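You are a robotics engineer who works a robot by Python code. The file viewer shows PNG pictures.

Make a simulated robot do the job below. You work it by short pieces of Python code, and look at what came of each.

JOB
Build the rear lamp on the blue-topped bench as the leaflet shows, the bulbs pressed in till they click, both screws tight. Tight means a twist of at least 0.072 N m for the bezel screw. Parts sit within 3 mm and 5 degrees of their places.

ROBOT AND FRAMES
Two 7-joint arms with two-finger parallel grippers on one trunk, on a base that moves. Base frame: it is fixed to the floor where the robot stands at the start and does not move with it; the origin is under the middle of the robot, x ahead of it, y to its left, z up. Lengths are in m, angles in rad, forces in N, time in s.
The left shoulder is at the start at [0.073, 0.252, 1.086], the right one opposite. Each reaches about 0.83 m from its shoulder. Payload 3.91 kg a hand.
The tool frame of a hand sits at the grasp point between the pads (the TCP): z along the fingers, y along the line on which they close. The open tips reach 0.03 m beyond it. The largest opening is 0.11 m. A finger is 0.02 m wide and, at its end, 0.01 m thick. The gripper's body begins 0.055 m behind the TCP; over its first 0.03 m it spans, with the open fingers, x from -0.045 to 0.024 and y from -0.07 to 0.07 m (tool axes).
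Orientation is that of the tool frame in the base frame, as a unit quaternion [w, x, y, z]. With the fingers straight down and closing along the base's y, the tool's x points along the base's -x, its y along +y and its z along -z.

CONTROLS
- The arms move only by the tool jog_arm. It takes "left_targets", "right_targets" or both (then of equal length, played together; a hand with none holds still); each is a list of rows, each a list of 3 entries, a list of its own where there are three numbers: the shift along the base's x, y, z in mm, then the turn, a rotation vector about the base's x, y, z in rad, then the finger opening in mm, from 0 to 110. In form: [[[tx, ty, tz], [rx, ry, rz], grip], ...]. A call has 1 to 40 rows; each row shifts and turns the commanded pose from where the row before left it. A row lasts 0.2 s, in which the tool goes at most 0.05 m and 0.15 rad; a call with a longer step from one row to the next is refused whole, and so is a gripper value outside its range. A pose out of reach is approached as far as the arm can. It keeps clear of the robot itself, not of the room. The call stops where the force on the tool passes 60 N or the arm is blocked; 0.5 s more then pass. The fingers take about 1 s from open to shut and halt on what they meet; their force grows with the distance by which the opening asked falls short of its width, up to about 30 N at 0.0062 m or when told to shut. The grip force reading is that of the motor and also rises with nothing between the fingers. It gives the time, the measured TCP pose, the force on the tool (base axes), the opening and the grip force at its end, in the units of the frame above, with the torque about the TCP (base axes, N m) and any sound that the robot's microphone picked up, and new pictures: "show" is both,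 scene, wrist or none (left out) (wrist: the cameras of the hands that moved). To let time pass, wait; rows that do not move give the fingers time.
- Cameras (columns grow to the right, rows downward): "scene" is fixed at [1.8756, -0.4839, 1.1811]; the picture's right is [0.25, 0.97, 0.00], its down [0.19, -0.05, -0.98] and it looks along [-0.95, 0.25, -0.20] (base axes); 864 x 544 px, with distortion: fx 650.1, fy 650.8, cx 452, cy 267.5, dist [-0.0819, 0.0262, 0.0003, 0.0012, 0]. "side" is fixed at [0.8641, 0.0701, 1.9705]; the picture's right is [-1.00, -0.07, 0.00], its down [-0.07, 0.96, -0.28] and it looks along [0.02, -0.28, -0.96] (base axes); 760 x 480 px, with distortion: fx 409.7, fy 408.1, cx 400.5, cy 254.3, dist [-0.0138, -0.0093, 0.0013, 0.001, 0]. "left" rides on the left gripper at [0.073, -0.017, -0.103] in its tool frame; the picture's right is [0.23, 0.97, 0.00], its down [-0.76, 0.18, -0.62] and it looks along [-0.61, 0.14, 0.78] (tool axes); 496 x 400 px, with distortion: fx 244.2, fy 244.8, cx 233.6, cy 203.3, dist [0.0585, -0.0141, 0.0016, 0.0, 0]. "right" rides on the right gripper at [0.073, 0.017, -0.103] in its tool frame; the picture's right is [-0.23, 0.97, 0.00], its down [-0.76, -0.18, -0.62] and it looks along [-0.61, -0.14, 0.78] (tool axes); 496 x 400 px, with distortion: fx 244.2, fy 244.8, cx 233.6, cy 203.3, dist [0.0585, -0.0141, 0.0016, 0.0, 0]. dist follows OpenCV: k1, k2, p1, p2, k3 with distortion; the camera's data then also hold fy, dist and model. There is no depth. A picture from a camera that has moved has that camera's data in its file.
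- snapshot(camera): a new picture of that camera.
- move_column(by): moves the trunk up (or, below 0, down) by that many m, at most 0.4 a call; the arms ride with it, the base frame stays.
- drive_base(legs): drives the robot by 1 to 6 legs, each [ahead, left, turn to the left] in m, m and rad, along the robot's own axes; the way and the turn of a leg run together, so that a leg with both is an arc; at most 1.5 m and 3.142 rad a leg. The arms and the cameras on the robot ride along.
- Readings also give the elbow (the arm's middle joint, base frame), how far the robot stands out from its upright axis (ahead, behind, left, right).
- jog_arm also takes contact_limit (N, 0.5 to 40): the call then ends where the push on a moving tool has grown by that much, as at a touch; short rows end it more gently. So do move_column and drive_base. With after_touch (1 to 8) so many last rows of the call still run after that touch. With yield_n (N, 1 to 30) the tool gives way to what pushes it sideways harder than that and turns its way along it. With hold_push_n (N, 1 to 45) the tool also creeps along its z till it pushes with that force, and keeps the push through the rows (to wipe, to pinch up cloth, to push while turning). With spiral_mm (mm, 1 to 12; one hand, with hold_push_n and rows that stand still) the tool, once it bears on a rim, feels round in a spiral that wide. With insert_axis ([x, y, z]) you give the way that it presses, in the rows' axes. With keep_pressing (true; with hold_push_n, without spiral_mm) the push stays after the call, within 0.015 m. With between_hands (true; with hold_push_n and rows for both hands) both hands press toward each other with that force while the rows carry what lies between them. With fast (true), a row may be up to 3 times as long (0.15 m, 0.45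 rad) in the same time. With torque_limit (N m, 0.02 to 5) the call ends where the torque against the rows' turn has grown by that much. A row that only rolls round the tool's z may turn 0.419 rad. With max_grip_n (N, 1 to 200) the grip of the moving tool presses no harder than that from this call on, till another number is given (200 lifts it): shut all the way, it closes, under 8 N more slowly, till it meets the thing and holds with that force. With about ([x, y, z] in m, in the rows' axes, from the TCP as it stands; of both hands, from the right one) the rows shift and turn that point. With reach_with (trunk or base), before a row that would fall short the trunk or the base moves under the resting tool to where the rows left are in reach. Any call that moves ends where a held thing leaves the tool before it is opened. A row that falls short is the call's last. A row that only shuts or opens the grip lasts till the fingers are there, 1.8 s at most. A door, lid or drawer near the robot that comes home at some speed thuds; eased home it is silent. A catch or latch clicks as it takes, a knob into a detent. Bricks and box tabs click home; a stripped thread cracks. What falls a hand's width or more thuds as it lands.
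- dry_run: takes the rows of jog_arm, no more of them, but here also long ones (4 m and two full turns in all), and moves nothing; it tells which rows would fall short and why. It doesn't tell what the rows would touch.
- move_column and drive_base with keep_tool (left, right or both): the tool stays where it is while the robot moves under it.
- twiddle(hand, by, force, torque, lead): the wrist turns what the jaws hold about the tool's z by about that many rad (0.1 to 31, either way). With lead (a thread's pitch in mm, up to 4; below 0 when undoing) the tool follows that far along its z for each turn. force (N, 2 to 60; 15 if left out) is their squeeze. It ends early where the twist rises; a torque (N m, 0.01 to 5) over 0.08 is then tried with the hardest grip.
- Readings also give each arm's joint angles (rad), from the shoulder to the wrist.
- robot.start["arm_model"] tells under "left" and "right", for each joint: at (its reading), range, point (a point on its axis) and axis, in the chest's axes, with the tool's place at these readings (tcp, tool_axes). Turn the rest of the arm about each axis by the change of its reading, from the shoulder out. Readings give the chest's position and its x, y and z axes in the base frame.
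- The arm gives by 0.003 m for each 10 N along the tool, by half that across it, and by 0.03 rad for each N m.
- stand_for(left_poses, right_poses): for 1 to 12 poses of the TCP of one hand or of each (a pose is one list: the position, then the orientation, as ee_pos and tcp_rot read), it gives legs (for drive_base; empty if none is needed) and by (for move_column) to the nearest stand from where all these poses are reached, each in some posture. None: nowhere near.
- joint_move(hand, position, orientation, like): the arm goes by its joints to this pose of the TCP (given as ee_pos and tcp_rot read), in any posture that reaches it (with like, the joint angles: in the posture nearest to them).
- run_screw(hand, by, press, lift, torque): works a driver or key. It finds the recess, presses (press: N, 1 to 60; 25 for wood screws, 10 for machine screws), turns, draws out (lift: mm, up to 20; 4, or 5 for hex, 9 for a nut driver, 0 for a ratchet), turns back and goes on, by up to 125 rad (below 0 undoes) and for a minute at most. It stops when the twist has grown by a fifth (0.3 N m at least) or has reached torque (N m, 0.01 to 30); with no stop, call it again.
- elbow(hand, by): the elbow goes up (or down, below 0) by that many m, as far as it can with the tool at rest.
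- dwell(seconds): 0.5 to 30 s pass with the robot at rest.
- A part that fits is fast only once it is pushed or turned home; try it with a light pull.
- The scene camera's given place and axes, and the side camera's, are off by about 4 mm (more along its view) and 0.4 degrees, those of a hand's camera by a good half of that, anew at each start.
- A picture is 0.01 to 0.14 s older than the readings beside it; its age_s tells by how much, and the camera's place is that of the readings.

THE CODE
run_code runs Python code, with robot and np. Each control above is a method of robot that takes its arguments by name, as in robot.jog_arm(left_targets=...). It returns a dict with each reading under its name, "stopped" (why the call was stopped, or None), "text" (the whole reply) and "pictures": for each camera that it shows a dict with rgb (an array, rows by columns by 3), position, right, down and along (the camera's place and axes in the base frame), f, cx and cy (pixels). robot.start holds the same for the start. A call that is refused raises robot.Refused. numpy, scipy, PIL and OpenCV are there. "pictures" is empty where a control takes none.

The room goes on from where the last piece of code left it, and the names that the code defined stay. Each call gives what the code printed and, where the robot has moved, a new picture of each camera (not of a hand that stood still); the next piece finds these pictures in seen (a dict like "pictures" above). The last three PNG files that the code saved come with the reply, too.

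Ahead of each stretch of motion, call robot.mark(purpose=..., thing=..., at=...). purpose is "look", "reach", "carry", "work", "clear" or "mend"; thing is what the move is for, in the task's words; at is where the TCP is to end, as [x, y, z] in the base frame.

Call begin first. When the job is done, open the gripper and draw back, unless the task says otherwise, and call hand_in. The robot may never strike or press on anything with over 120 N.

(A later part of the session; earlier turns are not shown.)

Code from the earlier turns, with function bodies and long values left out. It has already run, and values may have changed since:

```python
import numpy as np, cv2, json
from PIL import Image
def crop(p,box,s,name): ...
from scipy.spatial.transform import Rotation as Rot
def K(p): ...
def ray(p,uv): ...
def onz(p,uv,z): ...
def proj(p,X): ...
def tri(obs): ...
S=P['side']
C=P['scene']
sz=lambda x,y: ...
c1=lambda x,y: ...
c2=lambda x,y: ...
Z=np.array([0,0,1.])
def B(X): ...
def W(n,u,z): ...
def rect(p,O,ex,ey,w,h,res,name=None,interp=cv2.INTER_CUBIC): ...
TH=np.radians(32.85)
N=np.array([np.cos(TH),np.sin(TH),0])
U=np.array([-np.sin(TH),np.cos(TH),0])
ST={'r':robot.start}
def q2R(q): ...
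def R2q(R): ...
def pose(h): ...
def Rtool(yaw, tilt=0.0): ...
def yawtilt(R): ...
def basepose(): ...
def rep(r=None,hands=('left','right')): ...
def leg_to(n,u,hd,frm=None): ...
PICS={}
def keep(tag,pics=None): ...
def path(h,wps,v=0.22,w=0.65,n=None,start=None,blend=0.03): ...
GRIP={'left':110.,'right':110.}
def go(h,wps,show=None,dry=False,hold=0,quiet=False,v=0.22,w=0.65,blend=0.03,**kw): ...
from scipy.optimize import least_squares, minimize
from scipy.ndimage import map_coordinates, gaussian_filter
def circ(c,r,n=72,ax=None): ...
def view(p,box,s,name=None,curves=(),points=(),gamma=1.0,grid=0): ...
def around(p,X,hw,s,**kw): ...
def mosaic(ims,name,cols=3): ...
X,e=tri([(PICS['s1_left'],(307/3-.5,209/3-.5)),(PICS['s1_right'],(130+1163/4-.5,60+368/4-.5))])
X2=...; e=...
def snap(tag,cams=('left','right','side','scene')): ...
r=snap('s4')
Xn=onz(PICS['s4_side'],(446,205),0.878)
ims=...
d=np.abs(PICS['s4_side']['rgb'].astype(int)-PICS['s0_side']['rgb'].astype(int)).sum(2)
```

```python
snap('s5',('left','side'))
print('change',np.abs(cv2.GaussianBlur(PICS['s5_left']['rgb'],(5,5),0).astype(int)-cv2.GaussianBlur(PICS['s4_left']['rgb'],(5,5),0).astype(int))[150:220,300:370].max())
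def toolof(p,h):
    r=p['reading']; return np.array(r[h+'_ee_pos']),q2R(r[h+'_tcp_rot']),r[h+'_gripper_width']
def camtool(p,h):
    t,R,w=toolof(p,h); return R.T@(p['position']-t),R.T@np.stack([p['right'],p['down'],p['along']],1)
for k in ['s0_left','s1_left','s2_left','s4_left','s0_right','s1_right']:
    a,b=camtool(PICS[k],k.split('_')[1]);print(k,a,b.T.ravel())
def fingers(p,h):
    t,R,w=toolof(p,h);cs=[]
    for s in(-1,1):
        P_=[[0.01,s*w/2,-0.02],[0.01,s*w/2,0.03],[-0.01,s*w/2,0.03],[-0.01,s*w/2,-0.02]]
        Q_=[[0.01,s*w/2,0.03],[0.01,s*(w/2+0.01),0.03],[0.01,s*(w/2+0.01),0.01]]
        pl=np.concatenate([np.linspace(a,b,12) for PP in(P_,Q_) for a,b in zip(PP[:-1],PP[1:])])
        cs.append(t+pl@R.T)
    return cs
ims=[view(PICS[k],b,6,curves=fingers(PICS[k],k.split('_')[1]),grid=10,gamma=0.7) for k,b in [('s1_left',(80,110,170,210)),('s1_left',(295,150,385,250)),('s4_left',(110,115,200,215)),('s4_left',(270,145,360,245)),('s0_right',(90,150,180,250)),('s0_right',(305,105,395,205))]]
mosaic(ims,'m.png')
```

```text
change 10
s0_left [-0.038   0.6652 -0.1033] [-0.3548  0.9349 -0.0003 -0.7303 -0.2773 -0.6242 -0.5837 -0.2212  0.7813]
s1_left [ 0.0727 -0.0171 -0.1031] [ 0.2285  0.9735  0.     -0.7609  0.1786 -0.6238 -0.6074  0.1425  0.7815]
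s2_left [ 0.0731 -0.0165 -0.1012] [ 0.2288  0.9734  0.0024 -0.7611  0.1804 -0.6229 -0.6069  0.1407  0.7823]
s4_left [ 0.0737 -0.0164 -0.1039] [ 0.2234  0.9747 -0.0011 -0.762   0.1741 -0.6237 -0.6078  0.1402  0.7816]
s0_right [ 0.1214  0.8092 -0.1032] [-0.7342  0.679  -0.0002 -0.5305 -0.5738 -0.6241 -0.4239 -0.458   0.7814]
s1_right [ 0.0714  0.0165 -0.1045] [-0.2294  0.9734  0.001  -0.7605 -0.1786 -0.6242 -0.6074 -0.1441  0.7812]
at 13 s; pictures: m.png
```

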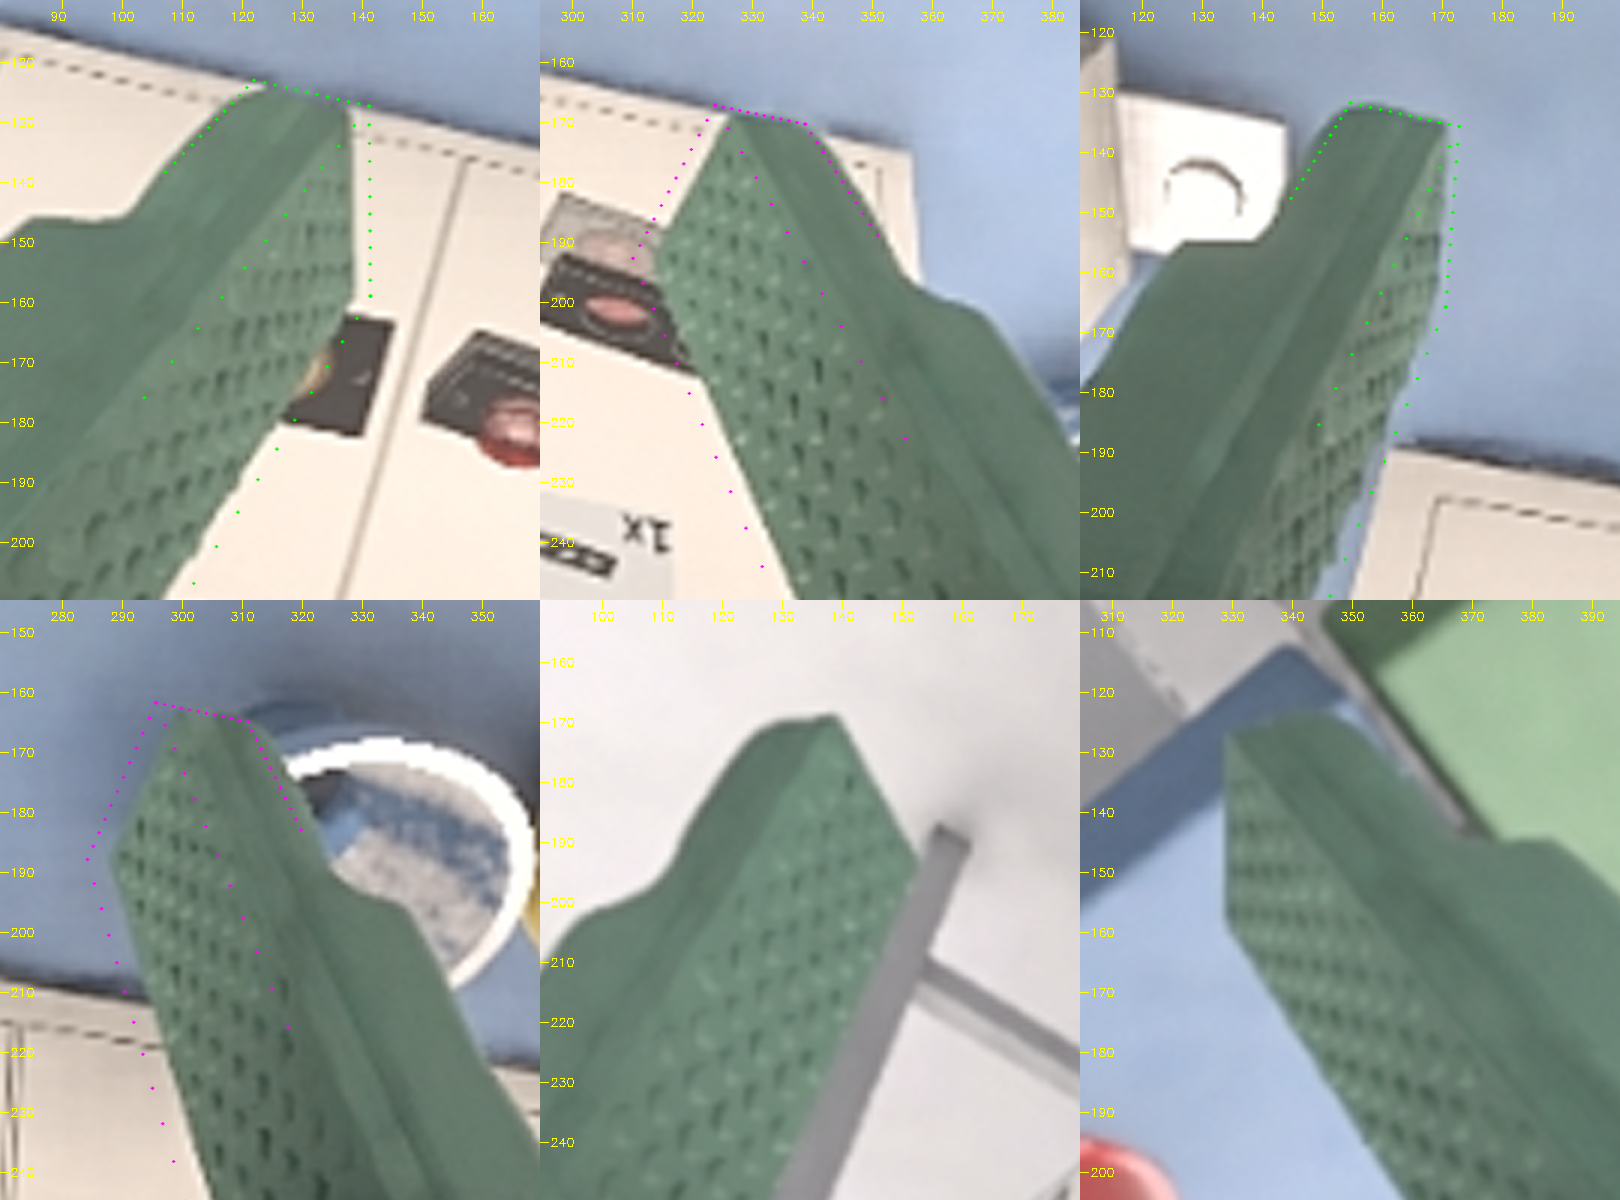

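```python
for k in list(PICS):
    if k.startswith('s0_'): PICS[k]['reading']={a:b for a,b in robot.start.items() if a not in('pictures','arm_model')}
def chan(p,mode):
    a=p['rgb'].astype(float)
    if mode=='gray': return a.mean(2)
    if mode=='R': return a[...,0]
    if mode=='B': return a[...,2]
    if mode=='B-R': return a[...,2]-a[...,0]
    if mode=='R-B': return a[...,0]-a[...,2]
    if mode=='R-G': return a[...,0]-a[...,1]
def fingermask(p,h,grow=3):
    a=p['rgb'].astype(int)
    m=(a[...,1]>a[...,0]+12)&(a[...,1]>a[...,2]+6)
    m=cv2.morphologyEx(m.astype(np.uint8),cv2.MORPH_OPEN,np.ones((3,3),np.uint8))
    yy,xx=np.mgrid[:400,:496]
    line=(214+(xx-30)*0.1465) if h=='left' else (210+(440-xx)*0.1465)
    m[yy>line-1]=1
    return cv2.dilate(m,np.ones((2*grow+1,2*grow+1),np.uint8))>0
def edges(p,curve,sign,rng=4,mode='gray',mask=None,thr=6,closed=True,sig=0.6):
    """edge points along a projected curve; sign=+1: brighter outside, -1: brighter inside"""
    g=gaussian_filter(chan(p,mode),sig); uv=proj(p,curve)
    t=(np.roll(uv,-1,0)-np.roll(uv,1,0)) if closed else np.gradient(uv,axis=0)
    nr=np.stack([t[:,1],-t[:,0]],1);nr/=np.linalg.norm(nr,axis=1)[:,None]
    if closed and np.mean(np.sum(nr*(uv-uv.mean(0)),1))<0: nr=-nr
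    s=np.arange(-rng,rng+.01,0.1);out=[]
    for q,nn in zip(uv,nr):
        P_=q+s[:,None]*nn
        if P_.min()<1 or P_[:,0].max()>g.shape[1]-2 or P_[:,1].max()>g.shape[0]-2: continue
        v=map_coordinates(g,[P_[:,1],P_[:,0]],order=3,prefilter=False)
        dv=np.gradient(v,s); dv=np.abs(dv) if sign==0 else dv*sign; i=np.argmax(dv)
        if i in(0,len(s)-1) or dv[i]<thr: continue
        if mask is not None and mask[int(round(P_[i,1])),int(round(P_[i,0]))]: continue
        out.append(P_[i])
    return np.array(out).reshape(-1,2)
def rays(p,uv):
    n=cv2.undistortPoints(np.array(uv,float).reshape(-1,1,2),K(p),np.array(p['dist'],float))[:,0]
    return n[:,:1]*np.array(p['right'])+n[:,1:]*np.array(p['down'])+np.array(p['along'])
def onzs(p,uv,z):
    d=rays(p,uv);o=np.array(p['position']);return o+d*((z-o[2])/d[:,2])[:,None]
def fitcirc(obs,c,r,fixz=False,fixr=False):
    def f(x):
        z=c[2] if fixz else x[2]; rr=r if fixr else x[3]
        return np.concatenate([np.linalg.norm(onzs(p,e,z)[:,:2]-x[:2],axis=1)-rr for p,e in obs]+[[1e-3*(x[2]-c[2]),1e-3*(x[3]-r)]])*1000
    s=least_squares(f,[c[0],c[1],c[2],r],loss='soft_l1',f_scale=0.3,x_scale=1e-3)
    return np.array([s.x[0],s.x[1],c[2] if fixz else s.x[2]]),(r if fixr else s.x[3]),float(np.median(np.abs(s.fun)))
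def autocirc(keys,c,r,sign,mode='gray',rng=(5,2.5),thr=6,**kw):
    for rg in rng:
        obs=[(PICS[k],edges(PICS[k],circ(c,r),sign,rg,mode,fingermask(PICS[k],k.split('_')[1]) if k.split('_')[1] in('left','right') else None,thr)) for k in keys]
        c,r,e=fitcirc([o for o in obs if len(o[1])],c,r,**kw)
    return c,r,e,[len(o[1]) for o in obs]
c,r_,e,n_=autocirc(['s1_left','s1_right'],W(0.4013,-0.8512,0.8835),0.025,-1,'R');print(B(c),r_,e,n_)
c2_,r2,e,n_=autocirc(['s5_left'],W(0.428,-0.768,c[2]),r_,-1,'R',fixz=True,fixr=True);print(B(c2_),r2,e,n_)
L=PICS['s5_left'];L1=PICS['s1_left']
print('hole',[B(tri([(L,(387,199)),(L1,(217.8,116.8))])[0])],'butt',B(onz(L1,(207.5,114),0.865)),'tip',B(onz(L1,(352.5,131),0.862)))
print('leaflet edge',B(onz(L,(163,189.5),0.85)),B(onz(L,(290,209),0.85)),B(tri([(L,(163,189.5)),(L1,(75,113))])[0]))
print('tab screw',B(tri([(L,(130,147)),(L1,(45.7,77))])[0]))
mosaic([around(PICS[k],cc,hw,250/hw,curves=[circ(cc,r_)],grid=10) for k,hw,cc in [('s1_left',40,c),('s1_right',40,c),('s5_left',50,c2_)]],'m.png')
```

```text
[ 0.4019 -0.8508  0.8837] 0.02504194525107694 0.28968479371208056 [72, 51]
[ 0.4265 -0.7652  0.8837] 0.02504194525107694 0.06813051950535845 [29]
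hole [array([ 0.418 , -0.7164,  0.8845])] butt [ 0.4243 -0.7298  0.865 ] tip [ 0.3995 -0.5305  0.862 ]
leaflet edge [ 0.4773 -0.9007  0.85  ] [ 0.4721 -0.7715  0.85  ] [ 0.4701 -0.899   0.8595]
tab screw [ 0.4349 -0.9278  0.8566]
at 13 s; pictures: m.png
```

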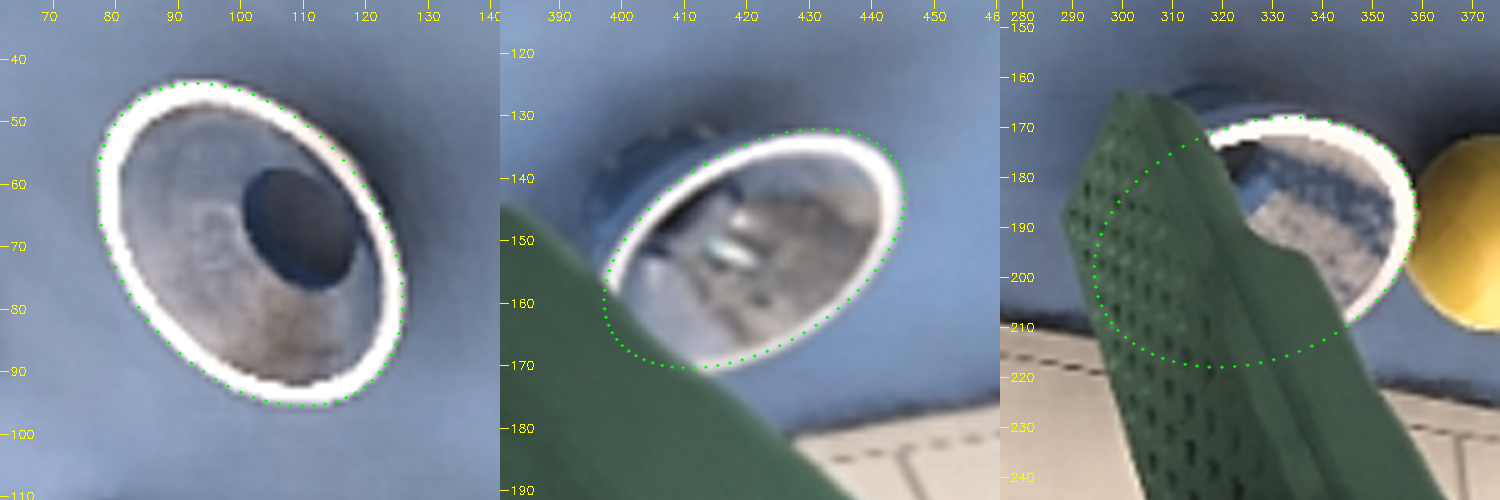

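```python
CT={'left':[],'right':[]}
def orth(M):
    u,_,vt=np.linalg.svd(M);return u@vt
for k in ['s0_left','s1_left','s2_left','s4_left','s0_right','s1_right']: CT[k.split('_')[1]].append(camtool(PICS[k],k.split('_')[1]))
CAM0={'left':(np.array([0.073,-0.017,-0.103]),orth(np.array([[0.2279,0.9737,0],[-0.7608,0.1781,-0.6241],[-0.6077,0.1422,0.7813]]).T)),
      'right':(np.array([0.073,0.017,-0.103]),orth(np.array([[-0.2279,0.9737,0],[-0.7608,-0.1781,-0.6241],[-0.6077,-0.1422,0.7813]]).T))}
def toolcam(p,h):
    Rc=orth(np.stack([p['right'],p['down'],p['along']],1)); R=Rc@CAM0[h][1].T
    return np.array(p['position'])-R@CAM0[h][0],R
def look(tag,h):
    r=robot.snapshot(camera=h);keep(tag,r['pictures']);p=PICS[tag+'_'+h]
    CT[h].append(camtool(p,h)); t,R=toolcam(p,h)
    print('   cam-derived tcp',B(t),yawtilt(R),'| cmd',B(CMD[h][0]),yawtilt(CMD[h][1])); return p
CMD={'left':(W(0.4003,-0.8512,0.945)-np.array([0,0,0.003]),Rtool(0,0)),'right':pose('right')}
CMD['left']=toolcam(PICS['s5_left'],'left')
def apply_rows(h,rows):
    p,R=CMD[h]
    for t,rv,g in rows: p=p+np.array(t)/1000;R=Rot.from_rotvec(rv).as_matrix()@R
    CMD[h]=(p,R);GRIP[h]=rows[-1][2]
def resync(*hs):
    for h in hs or('left','right'):
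        r=robot.snapshot(camera=h); CMD[h]=toolcam(r['pictures'][h],h)
def mk(h,wps,hold=0,**kw):
    rows=path(h,wps,start=(*CMD[h],GRIP[h]),**kw); return rows+[[[0,0,0],[0,0,0],rows[-1][2]]]*hold
def go(h,wps,dry=False,hold=0,v=0.22,w=0.65,blend=0.03,n=None,force=False,**kw):
    rows=mk(h,wps,hold,v=v,w=w,blend=blend,n=n)
    d=robot.dry_run(**{h+'_targets':rows})
    if dry or ('every row is in reach' not in d['text'] and not force):
        print('DRY',len(rows),d['text'])
        if dry: return None
        raise RuntimeError('not in reach')
    r=robot.jog_arm(**{h+'_targets':rows},**kw); apply_rows(h,rows); rep(r,(h,))
    if r['stopped'] or kw.get('hold_push_n') or kw.get('yield_n'): resync(h)
    return r
RC=c2_
robot.mark(purpose='reach',thing='reflector in front of the leaflet',at=list(RC+[0,0,0.018]))
r=go('left',[(RC+[0,0,0.048],Rtool(-50,0),61)])
L=look('s6','left')
c3,r3,e,n_=autocirc(['s6_left'],RC,r_,-1,'R',fixz=True,fixr=True);print(B(c3),r3,e,n_)
print([ (B(x[0]),x[1:]) for x in [autocirc(['s6_left'],RC,r_,-1,'R',fixz=True),autocirc(['s6_left','s5_left'],RC,r_,-1,'R')]])
view(L,(100,60,400,260),4,'l.png',curves=[circ(c3,r_)],grid=20)
```

```text
t 14.9 stopped: None | base [-0.0497 -0.9211  1.1264] chest [ 0.0061 -0.9182  1.1006]
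  left tcp [ 0.4283 -0.7706  0.9327] (-49.99, 0.0, 0.0) w 0.062 gf 0.1 F [-0.6  0.7  0.5] T [0.005 0.008 0.03 ] elb [ 0.304 -0.491  1.093] q [2.103, 0.623, -1.473, 1.892, -1.539, 1.662, -2.765]
  >> left joints allow a turn about the tool's z of : [0.175, -5.76]
   cam-derived tcp [ 0.428  -0.7701  0.9337] (-50.02, 0.1, 0.04) | cmd [ 0.4265 -0.7652  0.9317] (-50.0, 0.0, -0.0)
[ 0.427  -0.7655  0.8837] 0.02504194525107694 0.06828180406378073 [65]
[(array([ 0.427 , -0.7655,  0.8837]), (np.float64(0.02503947786999968), 0.061314754154339485, [65])), (array([ 0.4268, -0.7654,  0.8838]), (np.float64(0.02510122999940595), 0.15662721249711312, [65, 29]))]
at 15 s; pictures: scene, left, side, l.png
```

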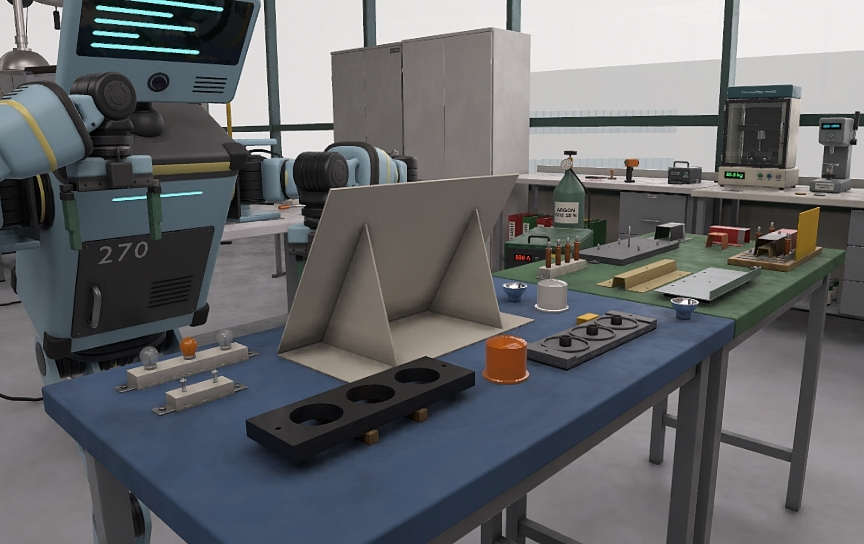

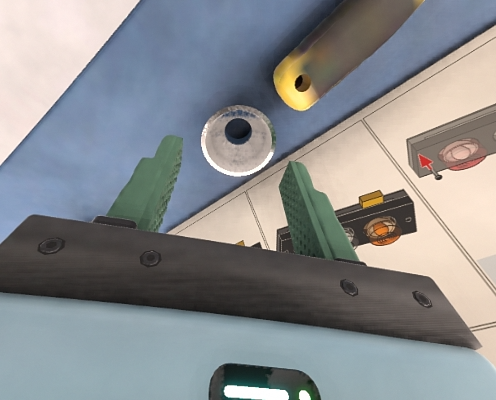

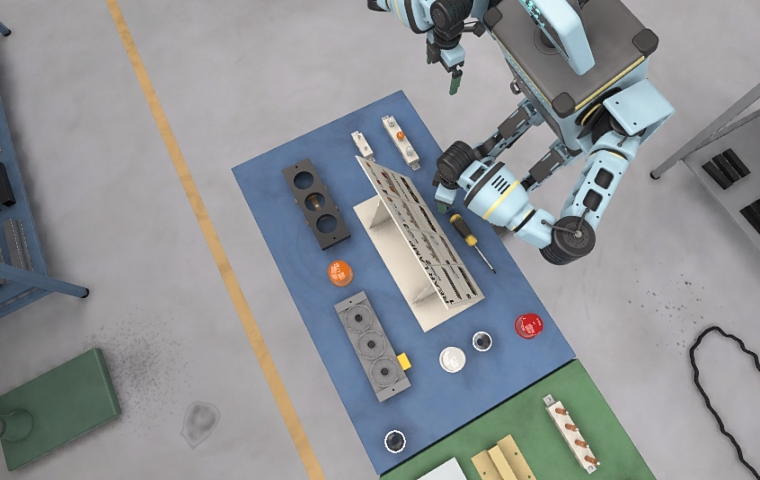

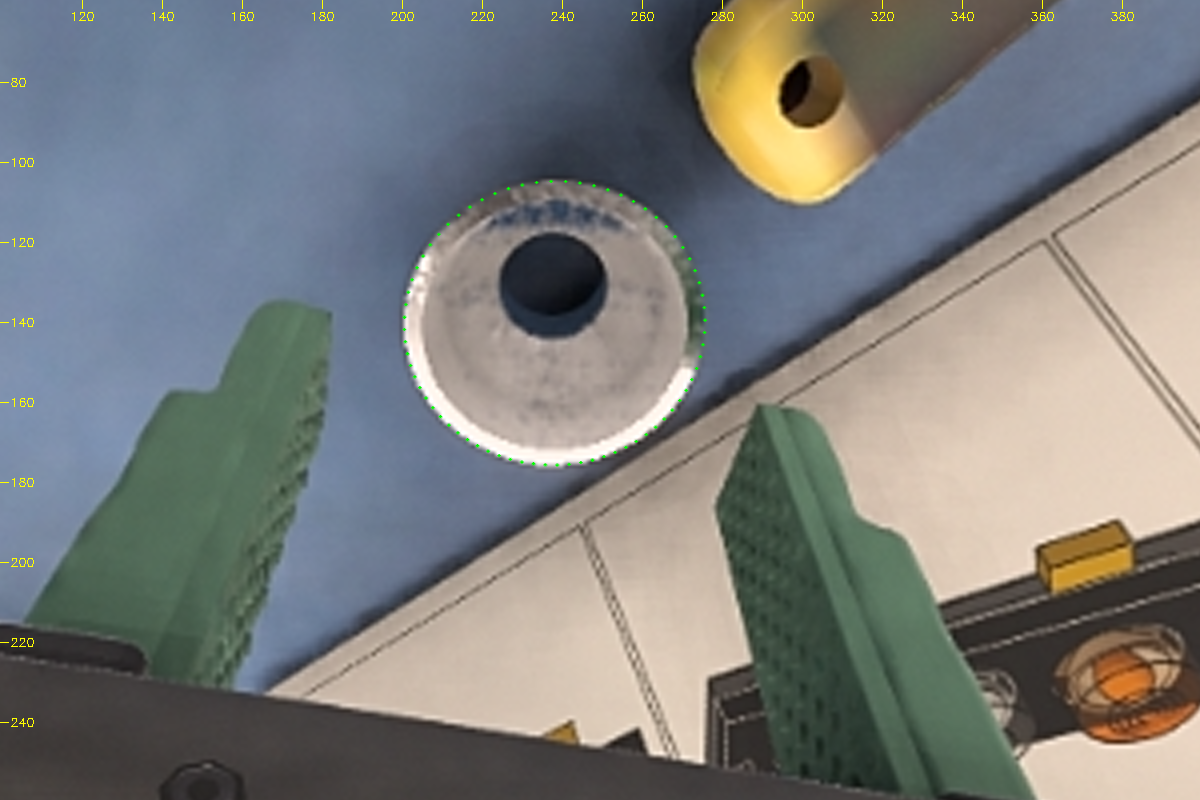

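```python
resync('left')
RC=c3
r=go('left',[(RC+[0,0,0.018],Rtool(-50,0),61)],v=0.08,hold=2)
L=look('s7','left')
t,R=toolcam(L,'left');err=R.T@(RC+[0,0,0.018]-t);print('err tool',err)
def grip(h,g,nrows=1,**kw):
    rows=[[[0,0,0],[0,0,0],float(g)]]*nrows
    r=robot.jog_arm(**{h+'_targets':rows},**kw);GRIP[h]=float(g);rep(r,(h,));return r
if np.abs(err).max()<0.0025:
    r=grip('left',0,max_grip_n=14)
    L=look('s8','left')
c3,r3,e,n_=autocirc(['s7_left'],RC,r_,-1,'R',fixz=True,fixr=True);print(B(c3),r3,e,n_)
view(L,(100,60,400,260),4,'l.png',curves=[circ(c3,r_)],grid=20)
```

```text
t 16.2 stopped: None | base [-0.0497 -0.9211  1.1264] chest [ 0.0066 -0.9178  1.1023]
  left tcp [ 0.4261 -0.7652  0.9001] (-49.99, 0.0, 0.0) w 0.062 gf 0.0 F [-0.5  0.2 -0.4] T [-0.025 -0.02   0.03 ] elb [ 0.296 -0.484  1.078] q [2.051, 0.646, -1.518, 1.908, -1.6, 1.604, -2.772]
  >> left_mean force : [-0.02, -0.36, -0.06]
  >> right_mean force : [0.3, -0.3, 0.06]
  >> left joints allow a turn about the tool's z of : [0.175, -5.76]
   cam-derived tcp [ 0.4264 -0.7656  0.8993] (-49.99, 0.11, 0.03) | cmd [ 0.427  -0.7655  0.9017] (-50.0, 0.0, -0.0)
err tool [-0.0004  0.0006 -0.0024]
t 17.5 stopped: None | base [-0.0497 -0.9211  1.1264] chest [ 0.0066 -0.9178  1.1023]
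  left tcp [ 0.4261 -0.7652  0.9001] (-49.99, 0.11, 0.02) w 0.0488 gf 11.6 F [ 0.7 -0.2 -0.1] T [ 0.003 -0.014 -0.03 ] elb [ 0.296 -0.484  1.078] q [2.051, 0.646, -1.518, 1.908, -1.602, 1.604, -2.772]
  >> left_mean force : [0.15, 0.06, 0.0]
  >> right_mean force : [0.05, -0.01, -0.13]
  >> left joints allow a turn about the tool's z of : [0.175, -5.76]
   cam-derived tcp [ 0.4264 -0.7656  0.8993] (-50.0, 0.12, 0.04) | cmd [ 0.427  -0.7655  0.9017] (-50.0, 0.0, -0.0)
[ 0.4264 -0.7665  0.8837] 0.02504194525107694 0.25389752133348625 [72]
at 18 s; pictures: scene, left, side, l.png
```

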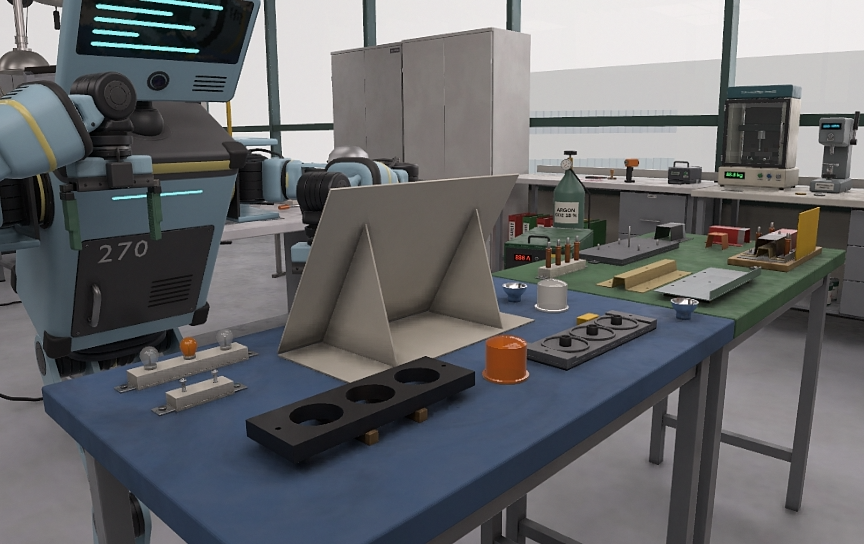

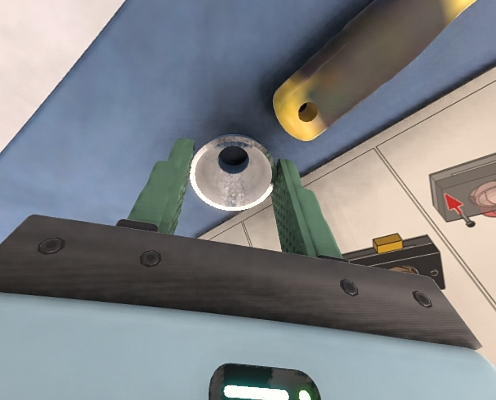

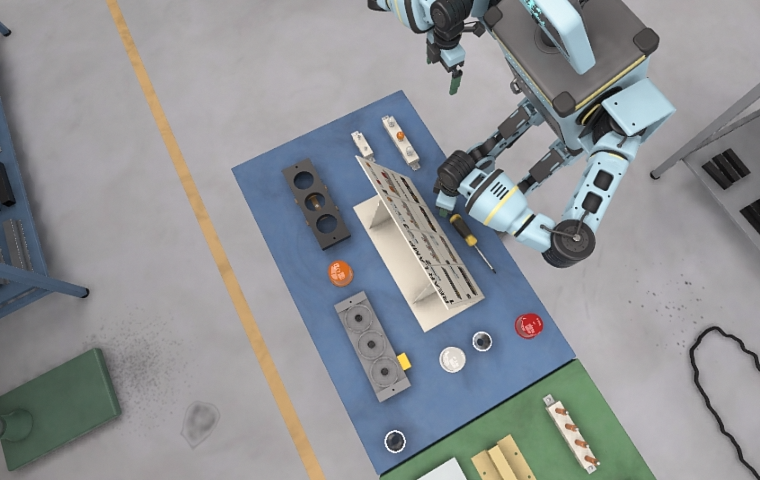

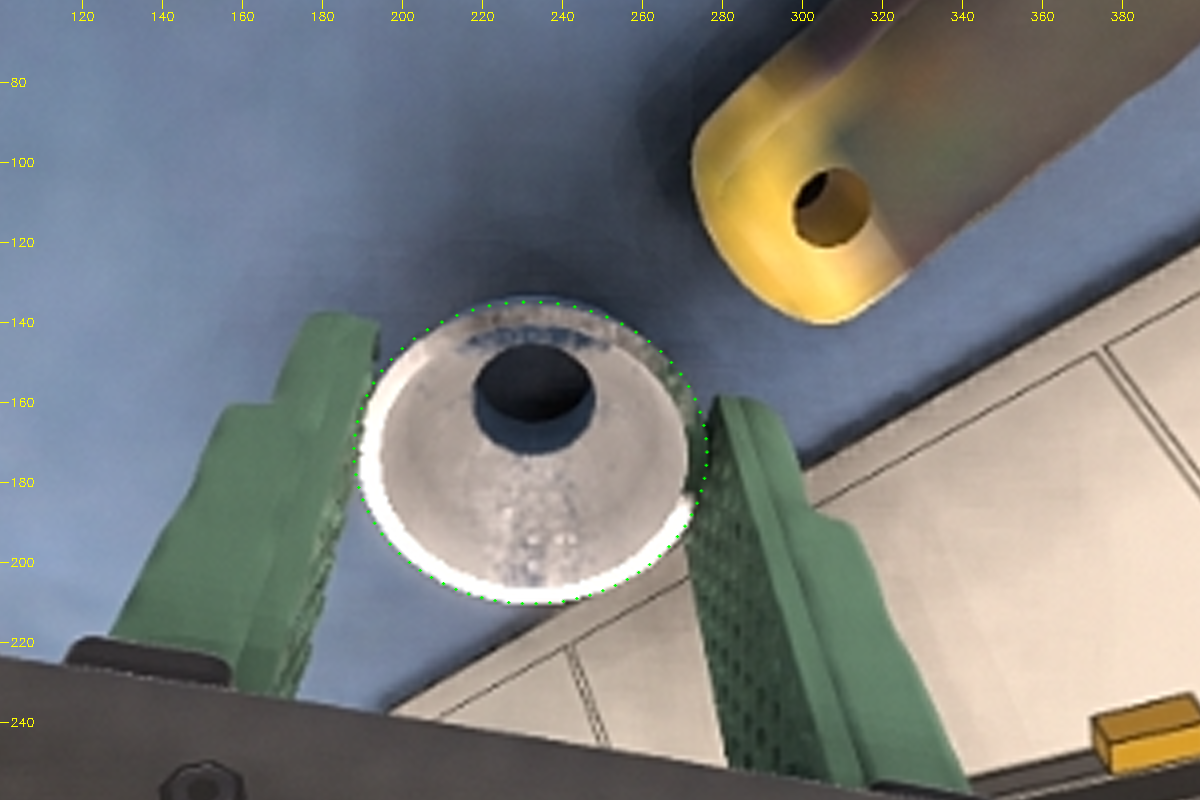

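```python
AM=robot.start['arm_model']
def fk(h,q):
    m=AM[h];R=np.eye(3);t=np.zeros(3);pts_=[]
    for i in range(7):
        p=np.array(m['point'][i]);pts_.append(R@p+t)
        Ri=Rot.from_rotvec(np.array(m['axis'][i])/np.linalg.norm(m['axis'][i])*(q[i]-m['at'][i])).as_matrix()
        t=t+R@(p-Ri@p);R=R@Ri
    return R@np.array(m['tcp'])+t,R@np.array(m['tool_axes']).T,np.array(pts_)
r=ST['r'];cp=np.array(r['chest position']);cR=np.array(r['chest axes']).T
for h in('left','right'):
    p,R,J=fk(h,r[h+'_joint angles']);print(B(cp+cR@p),yawtilt(cR@R),B(cp+cR@J[3]),B(cp+cR@J[5]))
def chest_of(n,u,hd,dz=0.):
    Rb=Rot.from_euler('z',np.radians(hd)+TH).as_matrix()
    return W(n,u,0)+Rb@np.array([0.0563,0,1.098+dz]),Rb@np.array(robot.start['chest axes']).T
def ik(h,p,R,chest,q0=None,up=0.):
    cp,cR=chest;pl=cR.T@(p-cp);Rl=cR.T@R;zl=cR.T@Z
    rg=np.array(AM[h]['range'])
    def f(q):
        a,b,J=fk(h,q);d=J[5]-J[1];s=(J[3]-J[1])@d/(d@d);off=J[3]-J[1]-s*d
        return np.concatenate([(a-pl)*10,Rot.from_matrix(b@Rl.T).as_rotvec(),[0.3*(off@zl-up)]])
    q0=np.clip(q0 if q0 is not None else AM[h]['at'],rg[:,0]+1e-3,rg[:,1]-1e-3)
    s=least_squares(f,q0,bounds=(rg[:,0],rg[:,1]),max_nfev=40)
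    a,b,J=fk(h,s.x);return s.x,np.linalg.norm(a-pl),(cR@J.T).T+cp
# leaflet plate, in bench coordinates
LP=np.array([[0.468+(0.620-0.468)*a,u,0.853+(1.117-0.853)*a] for a in np.linspace(0,1,16) for u in np.linspace(-0.90,-0.477,30)])
def segd(P_,a,b):
    d=b-a;s=np.clip((P_-a)@d/(d@d),0,1);return np.linalg.norm(P_-a-s[:,None]*d,axis=1).min()
def simple(h,tb,stand,dz=0):
    n,u,hd=stand;f=np.array([np.cos(np.radians(hd)),np.sin(np.radians(hd)),0]);l=np.array([-f[1],f[0],0]);sg=1 if h=='left' else -1
    b=np.array([n,u,0]);sh=b+0.073*f+sg*0.252*l+[0,0,1.088+dz];wr=np.array(tb)+[0,0,0.19]
    d=wr-sh;D=np.linalg.norm(d);e=d/D
    if D>0.642: return D,-1,0,0
    a=(0.334**2-0.309**2+D*D)/(2*D);o=np.sqrt(max(0.334**2-a*a,0));sd=np.cross([0,0,1.],e)*sg;sd/=np.linalg.norm(sd)
    el=sh+a*e+o*sd
    cl=min(segd(LP,sh,el)-0.06,segd(LP,el,wr)-0.065)
    rel=wr-b
    return D,cl,rel@f,sg*(rel@l)
# empirical inner limits by dry runs of the left arm at the present stand
n0,u0,h0=basepose();chest=chest_of(n0,u0,h0)
def rel2w(a,l,z):
    c,s=np.cos(np.radians(h0)),np.sin(np.radians(h0));return W(n0+c*a-s*l,u0+s*a+c*l,z)
for z in(0.91,0.98):
  for a in(0.27,0.30,0.34,0.38,0.44,0.5):
    row=''
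    for l in(-0.3,-0.25,-0.2,-0.15,-0.1,0,0.1,0.25,0.4,0.5):
        p0,R0=CMD['left'];mid=rel2w(0.48,0.1,z);p1=rel2w(a,l,z);R1=Rtool(h0+(0 if l<0.2 else 30),0)
        d=robot.dry_run(left_targets=[[list((mid-p0)*1000),list(Rot.from_matrix(R1@R0.T).as_rotvec()),0],[list((p1-mid)*1000),[0,0,0],0]])['text']
        row+=' ok ' if 'every row' in d else (' bd ' if 'body' in d else (' oa ' if 'other arm' in d else ' xx '))
    print(z,a,row)
```

```text
[ 0.4273 -0.7642  0.9   ] (-49.87, 0.15, 0.1) [ 0.2986 -0.4832  1.08  ] [ 0.4267 -0.7639  1.09  ]
[ 0.2899 -1.0573  1.055 ] (1.15, 0.03, -0.02) [ 0.321  -1.3313  1.1062] [ 0.2898 -1.0574  1.245 ]
0.91 0.27  oa  oa  oa  oa  oa  ok  xx  xx  xx  ok 
0.91 0.3  oa  oa  oa  oa  oa  ok  ok  xx  ok  ok 
0.91 0.34  oa  oa  oa  oa  oa  ok  ok  ok  ok  ok 
0.91 0.38  oa  oa  oa  oa  oa  ok  ok  ok  ok  ok 
0.91 0.44  bd  bd  bd  ok  ok  ok  ok  ok  ok  ok 
0.91 0.5  bd  bd  bd  ok  ok  ok  ok  ok  ok  ok 
0.98 0.27  oa  oa  oa  oa  oa  bd  bd  xx  ok  ok 
0.98 0.3  oa  oa  oa  oa  oa  ok  ok  xx  ok  ok 
0.98 0.34  oa  oa  oa  oa  oa  ok  ok  ok  ok  ok 
0.98 0.38  oa  oa  oa  oa  oa  ok  ok  ok  ok  ok 
0.98 0.44  bd  bd  bd  ok  ok  ok  ok  ok  ok  ok 
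0.98 0.5  bd  bd  bd  bd  ok  ok  ok  ok  ok  ok
at 18 s; pictures: scene, side
```

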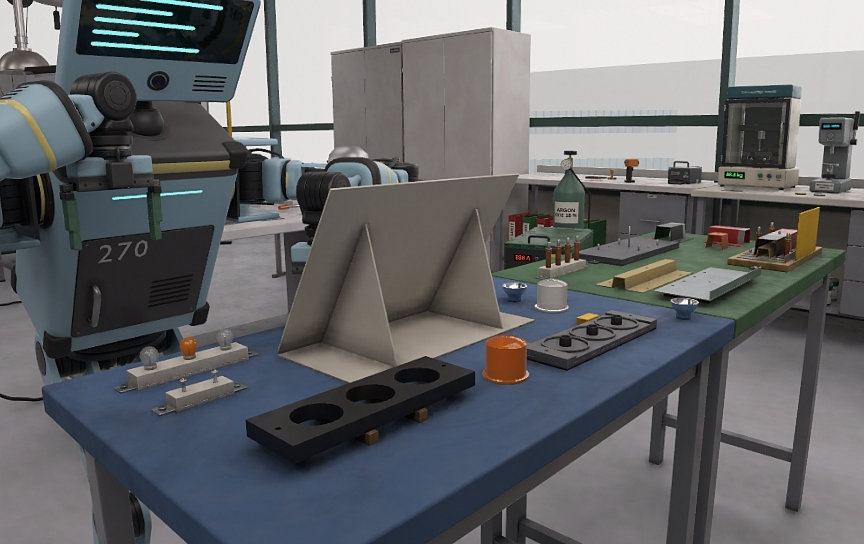

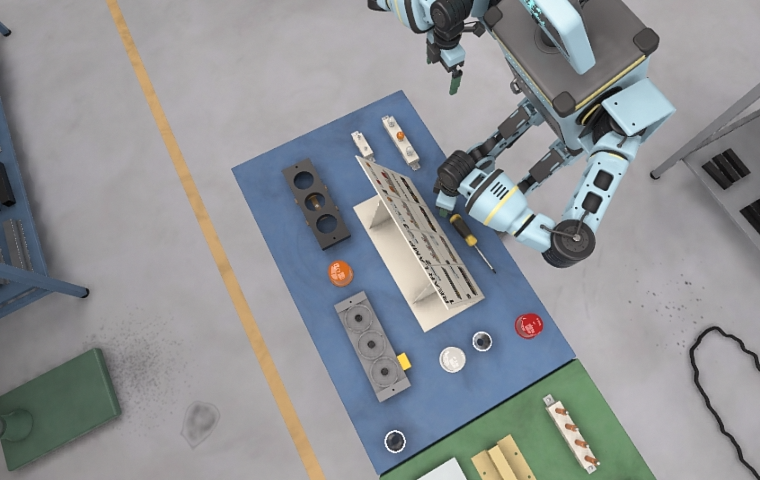

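```python
T={'s1':(0.795,-0.595,0.92),'s2':(0.796,-0.517,0.92),'s3':(0.798,-0.440,0.92),'h1':(0.794,-0.646,0.94),'h2':(0.799,-0.39,0.94),
'rfar':(0.852,-0.281,0.90),'rmid':(0.538,-0.384,0.90),'red':(0.415,-0.357,0.905),'clear':(0.629,-0.384,0.905),'amber':(0.783,-0.726,0.905),
'bA':(0.435,-1.083,0.915),'bB':(0.435,-1.027,0.915),'bC':(0.435,-0.969,0.915),'bez':(0.753,-0.955,0.895),'sc1':(0.544,-1.088,0.91),'sc2':(0.543,-1.043,0.91)}
def score(stand,jobs,dz=0,verbose=False):
    m=1
    for h,k in jobs:
        D,cl,a,l=simple(h,T[k],stand,dz)
        s=min(0.632-D,cl-0.02,D-0.30,a-0.28 if l<0.3 else a-0.1,l+0.12)
        if verbose: print(h,k,np.round([D,cl,a,l],3))
        m=min(m,s)
        if m<-0.05 and not verbose: break
    return m
def search(jobs,ns=np.arange(1.08,1.32,0.02),us=np.arange(-1.05,-0.3,0.025),hs=np.arange(115,225,5),top=4):
    res=sorted([(score((n,u,hd),jobs),n,u,hd) for n in ns for u in us for hd in hs],reverse=True)
    for x in res[:top]: print(np.round(x,3))
    return res
JA=[('right','red'),('right','rmid'),('right','rfar'),('right','s3'),('right','s2'),('left','s1')]
JB=[('left',k) for k in('bA','bC','s3','s1','s2','amber','bez','sc1','sc2','h1')]
print('A');ra=search(JA)
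print('A + lenses');ra2=search(JA+[('right','clear'),('right','s1'),('left','amber'),('left','s3')])
print('B');rb=search(JB)
print('B+h2');rb1=search(JB+[('left','h2')])
print('B+ right lenses');rb2=search(JB+[('right','s1'),('right','clear'),('right','s2')])
print('B+ right lenses+refl');rb3=search(JB+[('right','s1'),('right','clear'),('right','s2'),('right','rmid'),('right','rfar')])
```

```text
A
[ -0.048   1.1    -0.7   175.   ]
[ -0.05   1.12  -0.7  180.  ]
[ -0.05   1.2   -0.65 215.  ]
[ -0.05   1.18  -0.7  195.  ]
A + lenses
[ -0.05   1.2   -0.65 215.  ]
[ -0.05   1.18  -0.7  195.  ]
[ -0.05   1.14  -0.7  205.  ]
[ -0.05   1.18  -0.75 210.  ]
B
[  0.004   1.26   -0.825 145.   ]
[  0.004   1.3    -0.925 125.   ]
[  0.002   1.24   -0.825 150.   ]
[  0.002   1.3    -0.9   130.   ]
B+h2
[ -0.     1.26  -0.8  145.  ]
[ -0.001   1.3    -0.875 125.   ]
[ -0.002   1.24   -0.775 150.   ]
[ -0.002   1.24   -0.75  150.   ]
B+ right lenses
[ -0.005   1.2    -0.7   160.   ]
[ -0.005   1.22   -0.725 155.   ]
[ -0.008   1.22   -0.7   155.   ]
[ -0.008   1.18   -0.675 165.   ]
B+ right lenses+refl
[ -0.008   1.18   -0.675 165.   ]
[ -0.017   1.16   -0.65  165.   ]
[ -0.023   1.16   -0.675 165.   ]
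[ -0.024   1.16   -0.65  170.   ]
at 18 s; pictures: none, as the robot has not moved
```

```python
JALL=JB+[('left','h2'),('right','s1'),('right','clear'),('right','s2'),('right','s3'),('right','rmid'),('right','rfar'),('right','red'),('right','h2')]
for stand in[(1.18,-0.675,165),(1.26,-0.825,145)]:
    print(stand);score(stand,JALL,verbose=True)
def simple(h,tb,stand,dz=0,sw=None):
    sw=np.radians(SW if sw is None else sw)
    n,u,hd=stand;f=np.array([np.cos(np.radians(hd)),np.sin(np.radians(hd)),0]);l=np.array([-f[1],f[0],0]);sg=1 if h=='left' else -1
    b=np.array([n,u,0]);sh=b+0.073*f+sg*0.252*l+[0,0,1.088+dz];wr=np.array(tb)+[0,0,0.19]
    d=wr-sh;D=np.linalg.norm(d);e=d/D;rel=wr-b
    Dc=min(D,0.64)
    a=(0.334**2-0.309**2+Dc*Dc)/(2*Dc);o=np.sqrt(max(0.334**2-a*a,0));sd=np.cross([0,0,1.],e)*sg;sd/=np.linalg.norm(sd)
    up=np.cross(e,sd)*sg
    el=sh+a*e+o*(sd*np.cos(sw)+up*np.sin(sw))
    cl=min(segd(LP,sh,el)-0.06,segd(LP,el,wr)-0.065)
    return D,cl,rel@f,sg*(rel@l)
for SW in(0,30):
    print('swivel',SW)
    print('A');search([('right','red'),('right','rmid'),('right','rfar'),('right','s3'),('right','s2')],top=2)
    print('B');search(JB,top=2)
    print('B+');search(JB+[('right','s1'),('right','clear'),('right','s2')],top=2)
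```

```text
(1.18, -0.675, 165)
left bA [0.637 0.09  0.614 0.587]
left bC [0.613 0.038 0.644 0.477]
left s3 [ 0.522  0.065  0.43  -0.128]
left s1 [0.394 0.027 0.393 0.022]
left s2 [ 0.457  0.037  0.412 -0.053]
left amber [0.314 0.073 0.37  0.152]
left bez [0.297 0.082 0.34  0.381]
left sc1 [0.535 0.132 0.507 0.564]
left sc2 [0.522 0.09  0.52  0.52 ]
left h1 [0.359 0.037 0.38  0.072]
left h2 [ 0.567  0.094  0.442 -0.177]
right s1 [ 0.422  0.11   0.393 -0.022]
right clear [0.547 0.03  0.608 0.138]
right s2 [0.393 0.111 0.412 0.053]
right s3 [0.378 0.117 0.43  0.128]
right rmid [0.637 0.034 0.695 0.115]
right rfar [0.349 0.24  0.419 0.296]
right red [ 0.762 -1.     0.     0.   ]
right h2 [0.379 0.134 0.442 0.177]
(1.26, -0.825, 145)
left bA [0.628 0.131 0.528 0.685]
left bC [0.621 0.052 0.593 0.591]
left s3 [ 0.607  0.116  0.599 -0.05 ]
left s1 [0.473 0.051 0.513 0.078]
left s2 [0.54  0.082 0.557 0.014]
left amber [0.379 0.064 0.448 0.192]
left bez [0.305 0.082 0.341 0.397]
left sc1 [0.521 0.132 0.436 0.626]
left sc2 [0.516 0.09  0.462 0.59 ]
left h1 [0.434 0.048 0.484 0.121]
left h2 [ 0.654 -1.     0.     0.   ]
right s1 [ 0.55   0.11   0.513 -0.078]
right clear [ 0.741 -1.     0.     0.   ]
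right s2 [ 0.552  0.111  0.557 -0.014]
right s3 [0.564 0.117 0.599 0.05 ]
right rmid [ 0.829 -1.     0.     0.   ]
right rfar [0.575 0.24  0.646 0.212]
right red [ 0.955 -1.     0.     0.   ]
right h2 [0.578 0.134 0.627 0.092]
swivel 0
A
[ -0.029   1.12   -0.7   175.   ]
[ -0.029   1.26   -0.625 210.   ]
B
[  0.004   1.26   -0.825 145.   ]
[  0.004   1.3    -0.925 125.   ]
B+
[ -0.005   1.2    -0.7   160.   ]
[ -0.005   1.22   -0.725 155.   ]
swivel 30
A
[ -0.029   1.12   -0.7   175.   ]
[ -0.029   1.26   -0.625 210.   ]
B
[  0.004   1.26   -0.825 145.   ]
[  0.004   1.3    -0.925 125.   ]
B+
[ -0.005   1.2    -0.7   160.   ]
[ -0.005   1.22   -0.725 155.   ]
at 18 s; pictures: none, as the robot has not moved
```

```python
SW=0
def score(stand,jobs,dz=0,verbose=False):
    m=1
    for h,k in jobs:
        D,cl,a,l=simple(h,T[k],stand,dz)
        s=min(0.635-D,cl-0.02,D-0.295,a-0.28 if l<0.3 else a-0.1,l+0.14)
        if verbose: print('   ',h,k,np.round([D,cl,a,l],3))
        m=min(m,s)
        if m<-0.06 and not verbose: break
    return m
for nm,J in [('refl',[('right','rmid'),('right','rfar'),('right','s3'),('right','s2'),('left','s1')]),
             ('bulbs+amber',[('left',k) for k in('bA','bC','s3','s1','s2','amber')]),
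             ('red+clear',[('right',k) for k in('red','clear','s1','s2')]),
             ('red+clear+bezel',[('right',k) for k in('red','clear','s1','s2')]+[('left',k) for k in('bez','s2','sc1','sc2','h1')]),
             ('bezel+screws',[('left',k) for k in('bez','s2','sc1','sc2','h1','h2')]),
             ('B+',JB+[('right','s1'),('right','clear'),('right','s2')])]:
    print(nm);res=search(J,top=3);score(res[0][1:],J,verbose=True)
```

```text
refl
[  0.023   1.2    -0.65  175.   ]
[  0.022   1.24   -0.65  185.   ]
[  0.022   1.18   -0.7   175.   ]
    right rmid [0.611 0.043 0.683 0.207]
    right rfar [0.318 0.24  0.379 0.337]
    right s3 [0.355 0.117 0.419 0.174]
    right s2 [0.375 0.111 0.414 0.097]
    left s1 [ 0.432  0.088  0.408 -0.019]
bulbs+amber
[  0.02   1.26  -0.85 140.  ]
[  0.019   1.28   -0.9   130.   ]
[  0.018   1.3    -0.95  115.   ]
    left bA [0.614 0.145 0.482 0.709]
    left bC [0.608 0.063 0.555 0.621]
    left s3 [ 0.608  0.115  0.617 -0.017]
    left s1 [0.472 0.04  0.52  0.104]
    left s2 [0.539 0.073 0.569 0.043]
    left amber [0.374 0.054 0.445 0.212]
red+clear
[  0.01    1.24   -0.375 220.   ]
[  0.01   1.24  -0.4  220.  ]
[  0.01    1.24   -0.425 220.   ]
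    right red [0.621 0.124 0.62  0.544]
    right clear [0.423 0.03  0.474 0.386]
    right s1 [0.431 0.064 0.482 0.118]
    right s2 [0.367 0.086 0.431 0.177]
red+clear+bezel
[  0.01    1.12   -0.525 185.   ]
[  0.01   1.12  -0.55 185.  ]
[  0.009   1.12   -0.525 190.   ]
    right red [0.615 0.119 0.688 0.229]
    right clear [0.41  0.03  0.477 0.183]
    right s1 [ 0.391  0.061  0.33  -0.041]
    right s2 [0.33  0.089 0.322 0.036]
    left bez [0.36  0.082 0.403 0.396]
    left s2 [ 0.382  0.054  0.322 -0.036]
    left sc1 [0.608 0.107 0.623 0.511]
    left sc2 [0.587 0.076 0.62  0.466]
    left h1 [0.31  0.101 0.335 0.092]
bezel+screws
[  0.05   1.28  -0.7  150.  ]
[  0.049   1.26   -0.675 155.   ]
[  0.049   1.3    -0.725 145.   ]
    left bez [0.346 0.082 0.329 0.484]
    left s2 [0.469 0.078 0.511 0.084]
    left sc1 [0.585 0.128 0.443 0.704]
    left sc2 [0.571 0.088 0.467 0.666]
    left h1 [0.381 0.085 0.448 0.196]
    left h2 [ 0.573  0.118  0.572 -0.028]
B+
[  0.    1.2  -0.7 160. ]
[ -0.002   1.18   -0.675 165.   ]
[ -0.002   1.22   -0.725 155.   ]
    left bA [0.634 0.1   0.588 0.622]
    left bC [0.613 0.041 0.627 0.514]
    left s3 [ 0.533  0.072  0.467 -0.107]
    left s1 [0.404 0.029 0.416 0.04 ]
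    left s2 [ 0.467  0.042  0.442 -0.034]
    left amber [0.321 0.07  0.383 0.167]
    left bez [0.295 0.082 0.333 0.393]
    left sc1 [0.531 0.132 0.484 0.589]
    left sc2 [0.519 0.09  0.5   0.547]
    left h1 [0.368 0.037 0.4   0.088]
    right s1 [ 0.451  0.11   0.416 -0.04 ]
    right clear [0.591 0.03  0.645 0.102]
    right s2 [0.429 0.111 0.442 0.034]
at 18 s; pictures: none, as the robot has not moved
```

```python
def go2(wl,wr,hold=0,dry=False,v=0.22,w=0.65,blend=0.03,**kw):
    n=max(len(mk('left',wl,v=v,w=w)),len(mk('right',wr,v=v,w=w)))
    rl=mk('left',wl,hold,n=n,v=v,w=w,blend=blend);rr=mk('right',wr,hold,n=n,v=v,w=w,blend=blend)
    d=robot.dry_run(left_targets=rl,right_targets=rr)
    if dry or 'every row is in reach' not in d['text']:
        print('DRY',len(rl),d['text'])
        if dry: return None
        raise RuntimeError('not in reach')
    r=robot.jog_arm(left_targets=rl,right_targets=rr,**kw);apply_rows('left',rl);apply_rows('right',rr);rep(r)
    if r['stopped']: resync()
    return r
def rel(a,l,z,stand=None):
    n0,u0,h0=stand or basepose();c,s=np.cos(np.radians(h0)),np.sin(np.radians(h0));return W(n0+c*a-s*l,u0+s*a+c*l,z)
def torel(Xb,stand):
    n0,u0,h0=stand;c,s=np.cos(np.radians(h0)),np.sin(np.radians(h0));d=np.array(Xb[:2])-[n0,u0];return c*d[0]+s*d[1],-s*d[0]+c*d[1]
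def sweep(stands,extra=()):
    cur=basepose();legs=[];body=[(0.10,0.2),(0.10,-0.2),(0.2,0.165),(0.2,-0.165),(0.1,0),(-0.3,0.2),(-0.3,-0.2)]
    mb=[9]*len(body);ml=[9]*len(extra)
    for s_ in stands:
        lg=leg_to(*s_,frm=cur);legs.append(lg);x=np.array([cur[0],cur[1],np.radians(cur[2])])
        for i in range(100):
            hm=x[2]+lg[2]/200;x=x+np.array([np.cos(hm)*lg[0]-np.sin(hm)*lg[1],np.sin(hm)*lg[0]+np.cos(hm)*lg[1],lg[2]])/100
            stn=(x[0],x[1],np.degrees(x[2]))
            for j,(a,l) in enumerate(body):
                q=B(rel(a,l,0,stn));dn=max(0.33-q[0],q[0]-0.93,0);du=max(-1.2-q[1],0);mb[j]=min(mb[j],np.hypot(dn,du))
            for j,(a,l,z) in enumerate(extra): ml[j]=min(ml[j],np.linalg.norm(LP-B(rel(a,l,z,stn)),axis=1).min())
        cur=s_
    print('legs',np.round(legs,3),'len',[round(float(np.hypot(*l[:2])),2) for l in legs],'\n body-bench',np.round(mb,3),'\n arm-leaflet',np.round(ml,3));return legs
ST1=(1.2,-0.66,175)
aL=torel(T['s1'],ST1);aR=torel(T['rfar'],ST1);print(aL,aR)
resync('right')
h0=basepose()[2]
robot.mark(purpose='carry',thing='first reflector',at=list(W(0.795,-0.595,0.91)))
p0=CMD['left'][0]
r=go2([(p0+[0,0,0.055]-0.005*N,None,0),(rel(aL[0],aL[1],0.995),Rtool(h0,0),0)],[(rel(aR[0],aR[1],0.99),Rtool(h0,0),64)])
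L=look('s9','left');Rp=look('s9','right')
ex_=[(*torel(B(ST['r'][k]),basepose()),ST['r'][k][2]) for k in('left_ee_pos','left_elbow','right_ee_pos','right_elbow')]
ex_+=[(ex_[0][0],ex_[0][1],1.1)]
legs=sweep([(0.98,-1.55,118),(1.24,-1.05,165),ST1],ex_)
legs=sweep([(1.0,-1.52,118),ST1],ex_)
```

```text
(np.float64(0.4091239760057547), np.float64(-0.029454579563161956)) (np.float64(0.3797077814372899), np.float64(-0.3472275921005865))
t 20.2 stopped: None | base [-0.0498 -0.9211  1.1264] chest [ 0.0081 -0.9187  1.0945]
  left tcp [ 0.3572 -0.9427  0.9932] (0.98, 0.19, -0.18) w 0.0488 gf 12.2 F [ 0.1  0.2 -1.1] T [-0.014 -0.003  0.01 ] elb [ 0.347 -0.633  1.144] q [2.274, 0.157, -1.438, 1.789, -1.379, 1.684, -1.491]
  right tcp [ 0.3366 -1.2615  0.9913] (1.34, 0.0, 0.0) w 0.0638 gf 0.0 F [-0.2 -1.  -0.4] T [ 0.025  0.02  -0.03 ] elb [ 0.14  -1.485  1.091] q [2.089, 1.335, -1.208, 2.236, -1.356, 1.841, -2.217]
  >> left joints allow a turn about the tool's z of : [1.396, -4.887]
  >> right joints allow a turn about the tool's z of : [5.236, -0.698]
   cam-derived tcp [ 0.3575 -0.943   0.9945] (1.07, 0.15, -0.25) | cmd [ 0.3599 -0.9425  0.995 ] (1.13, 0.0, -0.0)
   cam-derived tcp [ 0.3366 -1.262   0.9904] (1.46, -0.12, 0.06) | cmd [ 0.3368 -1.2608  0.99  ] (1.13, 0.0, -0.0)
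legs [[-0.025 -1.444  2.04 ]
 [ 0.111 -0.569  0.82 ]
 [ 0.107 -0.378  0.175]] len [1.44, 0.58, 0.39] 
 body-bench [0.153 0.188 0.052 0.085 0.167 0.551 0.586] 
 arm-leaflet [0.173 0.157 0.315 0.573 0.178]
legs [[ 0.018 -1.447  2.04 ]
 [ 0.321 -0.863  0.995]] len [1.45, 0.92] 
 body-bench [0.089 0.188 0.    0.085 0.144 0.486 0.584] 
 arm-leaflet [0.172 0.157 0.329 0.603 0.178]
at 20 s; pictures: scene, right, left, side
```

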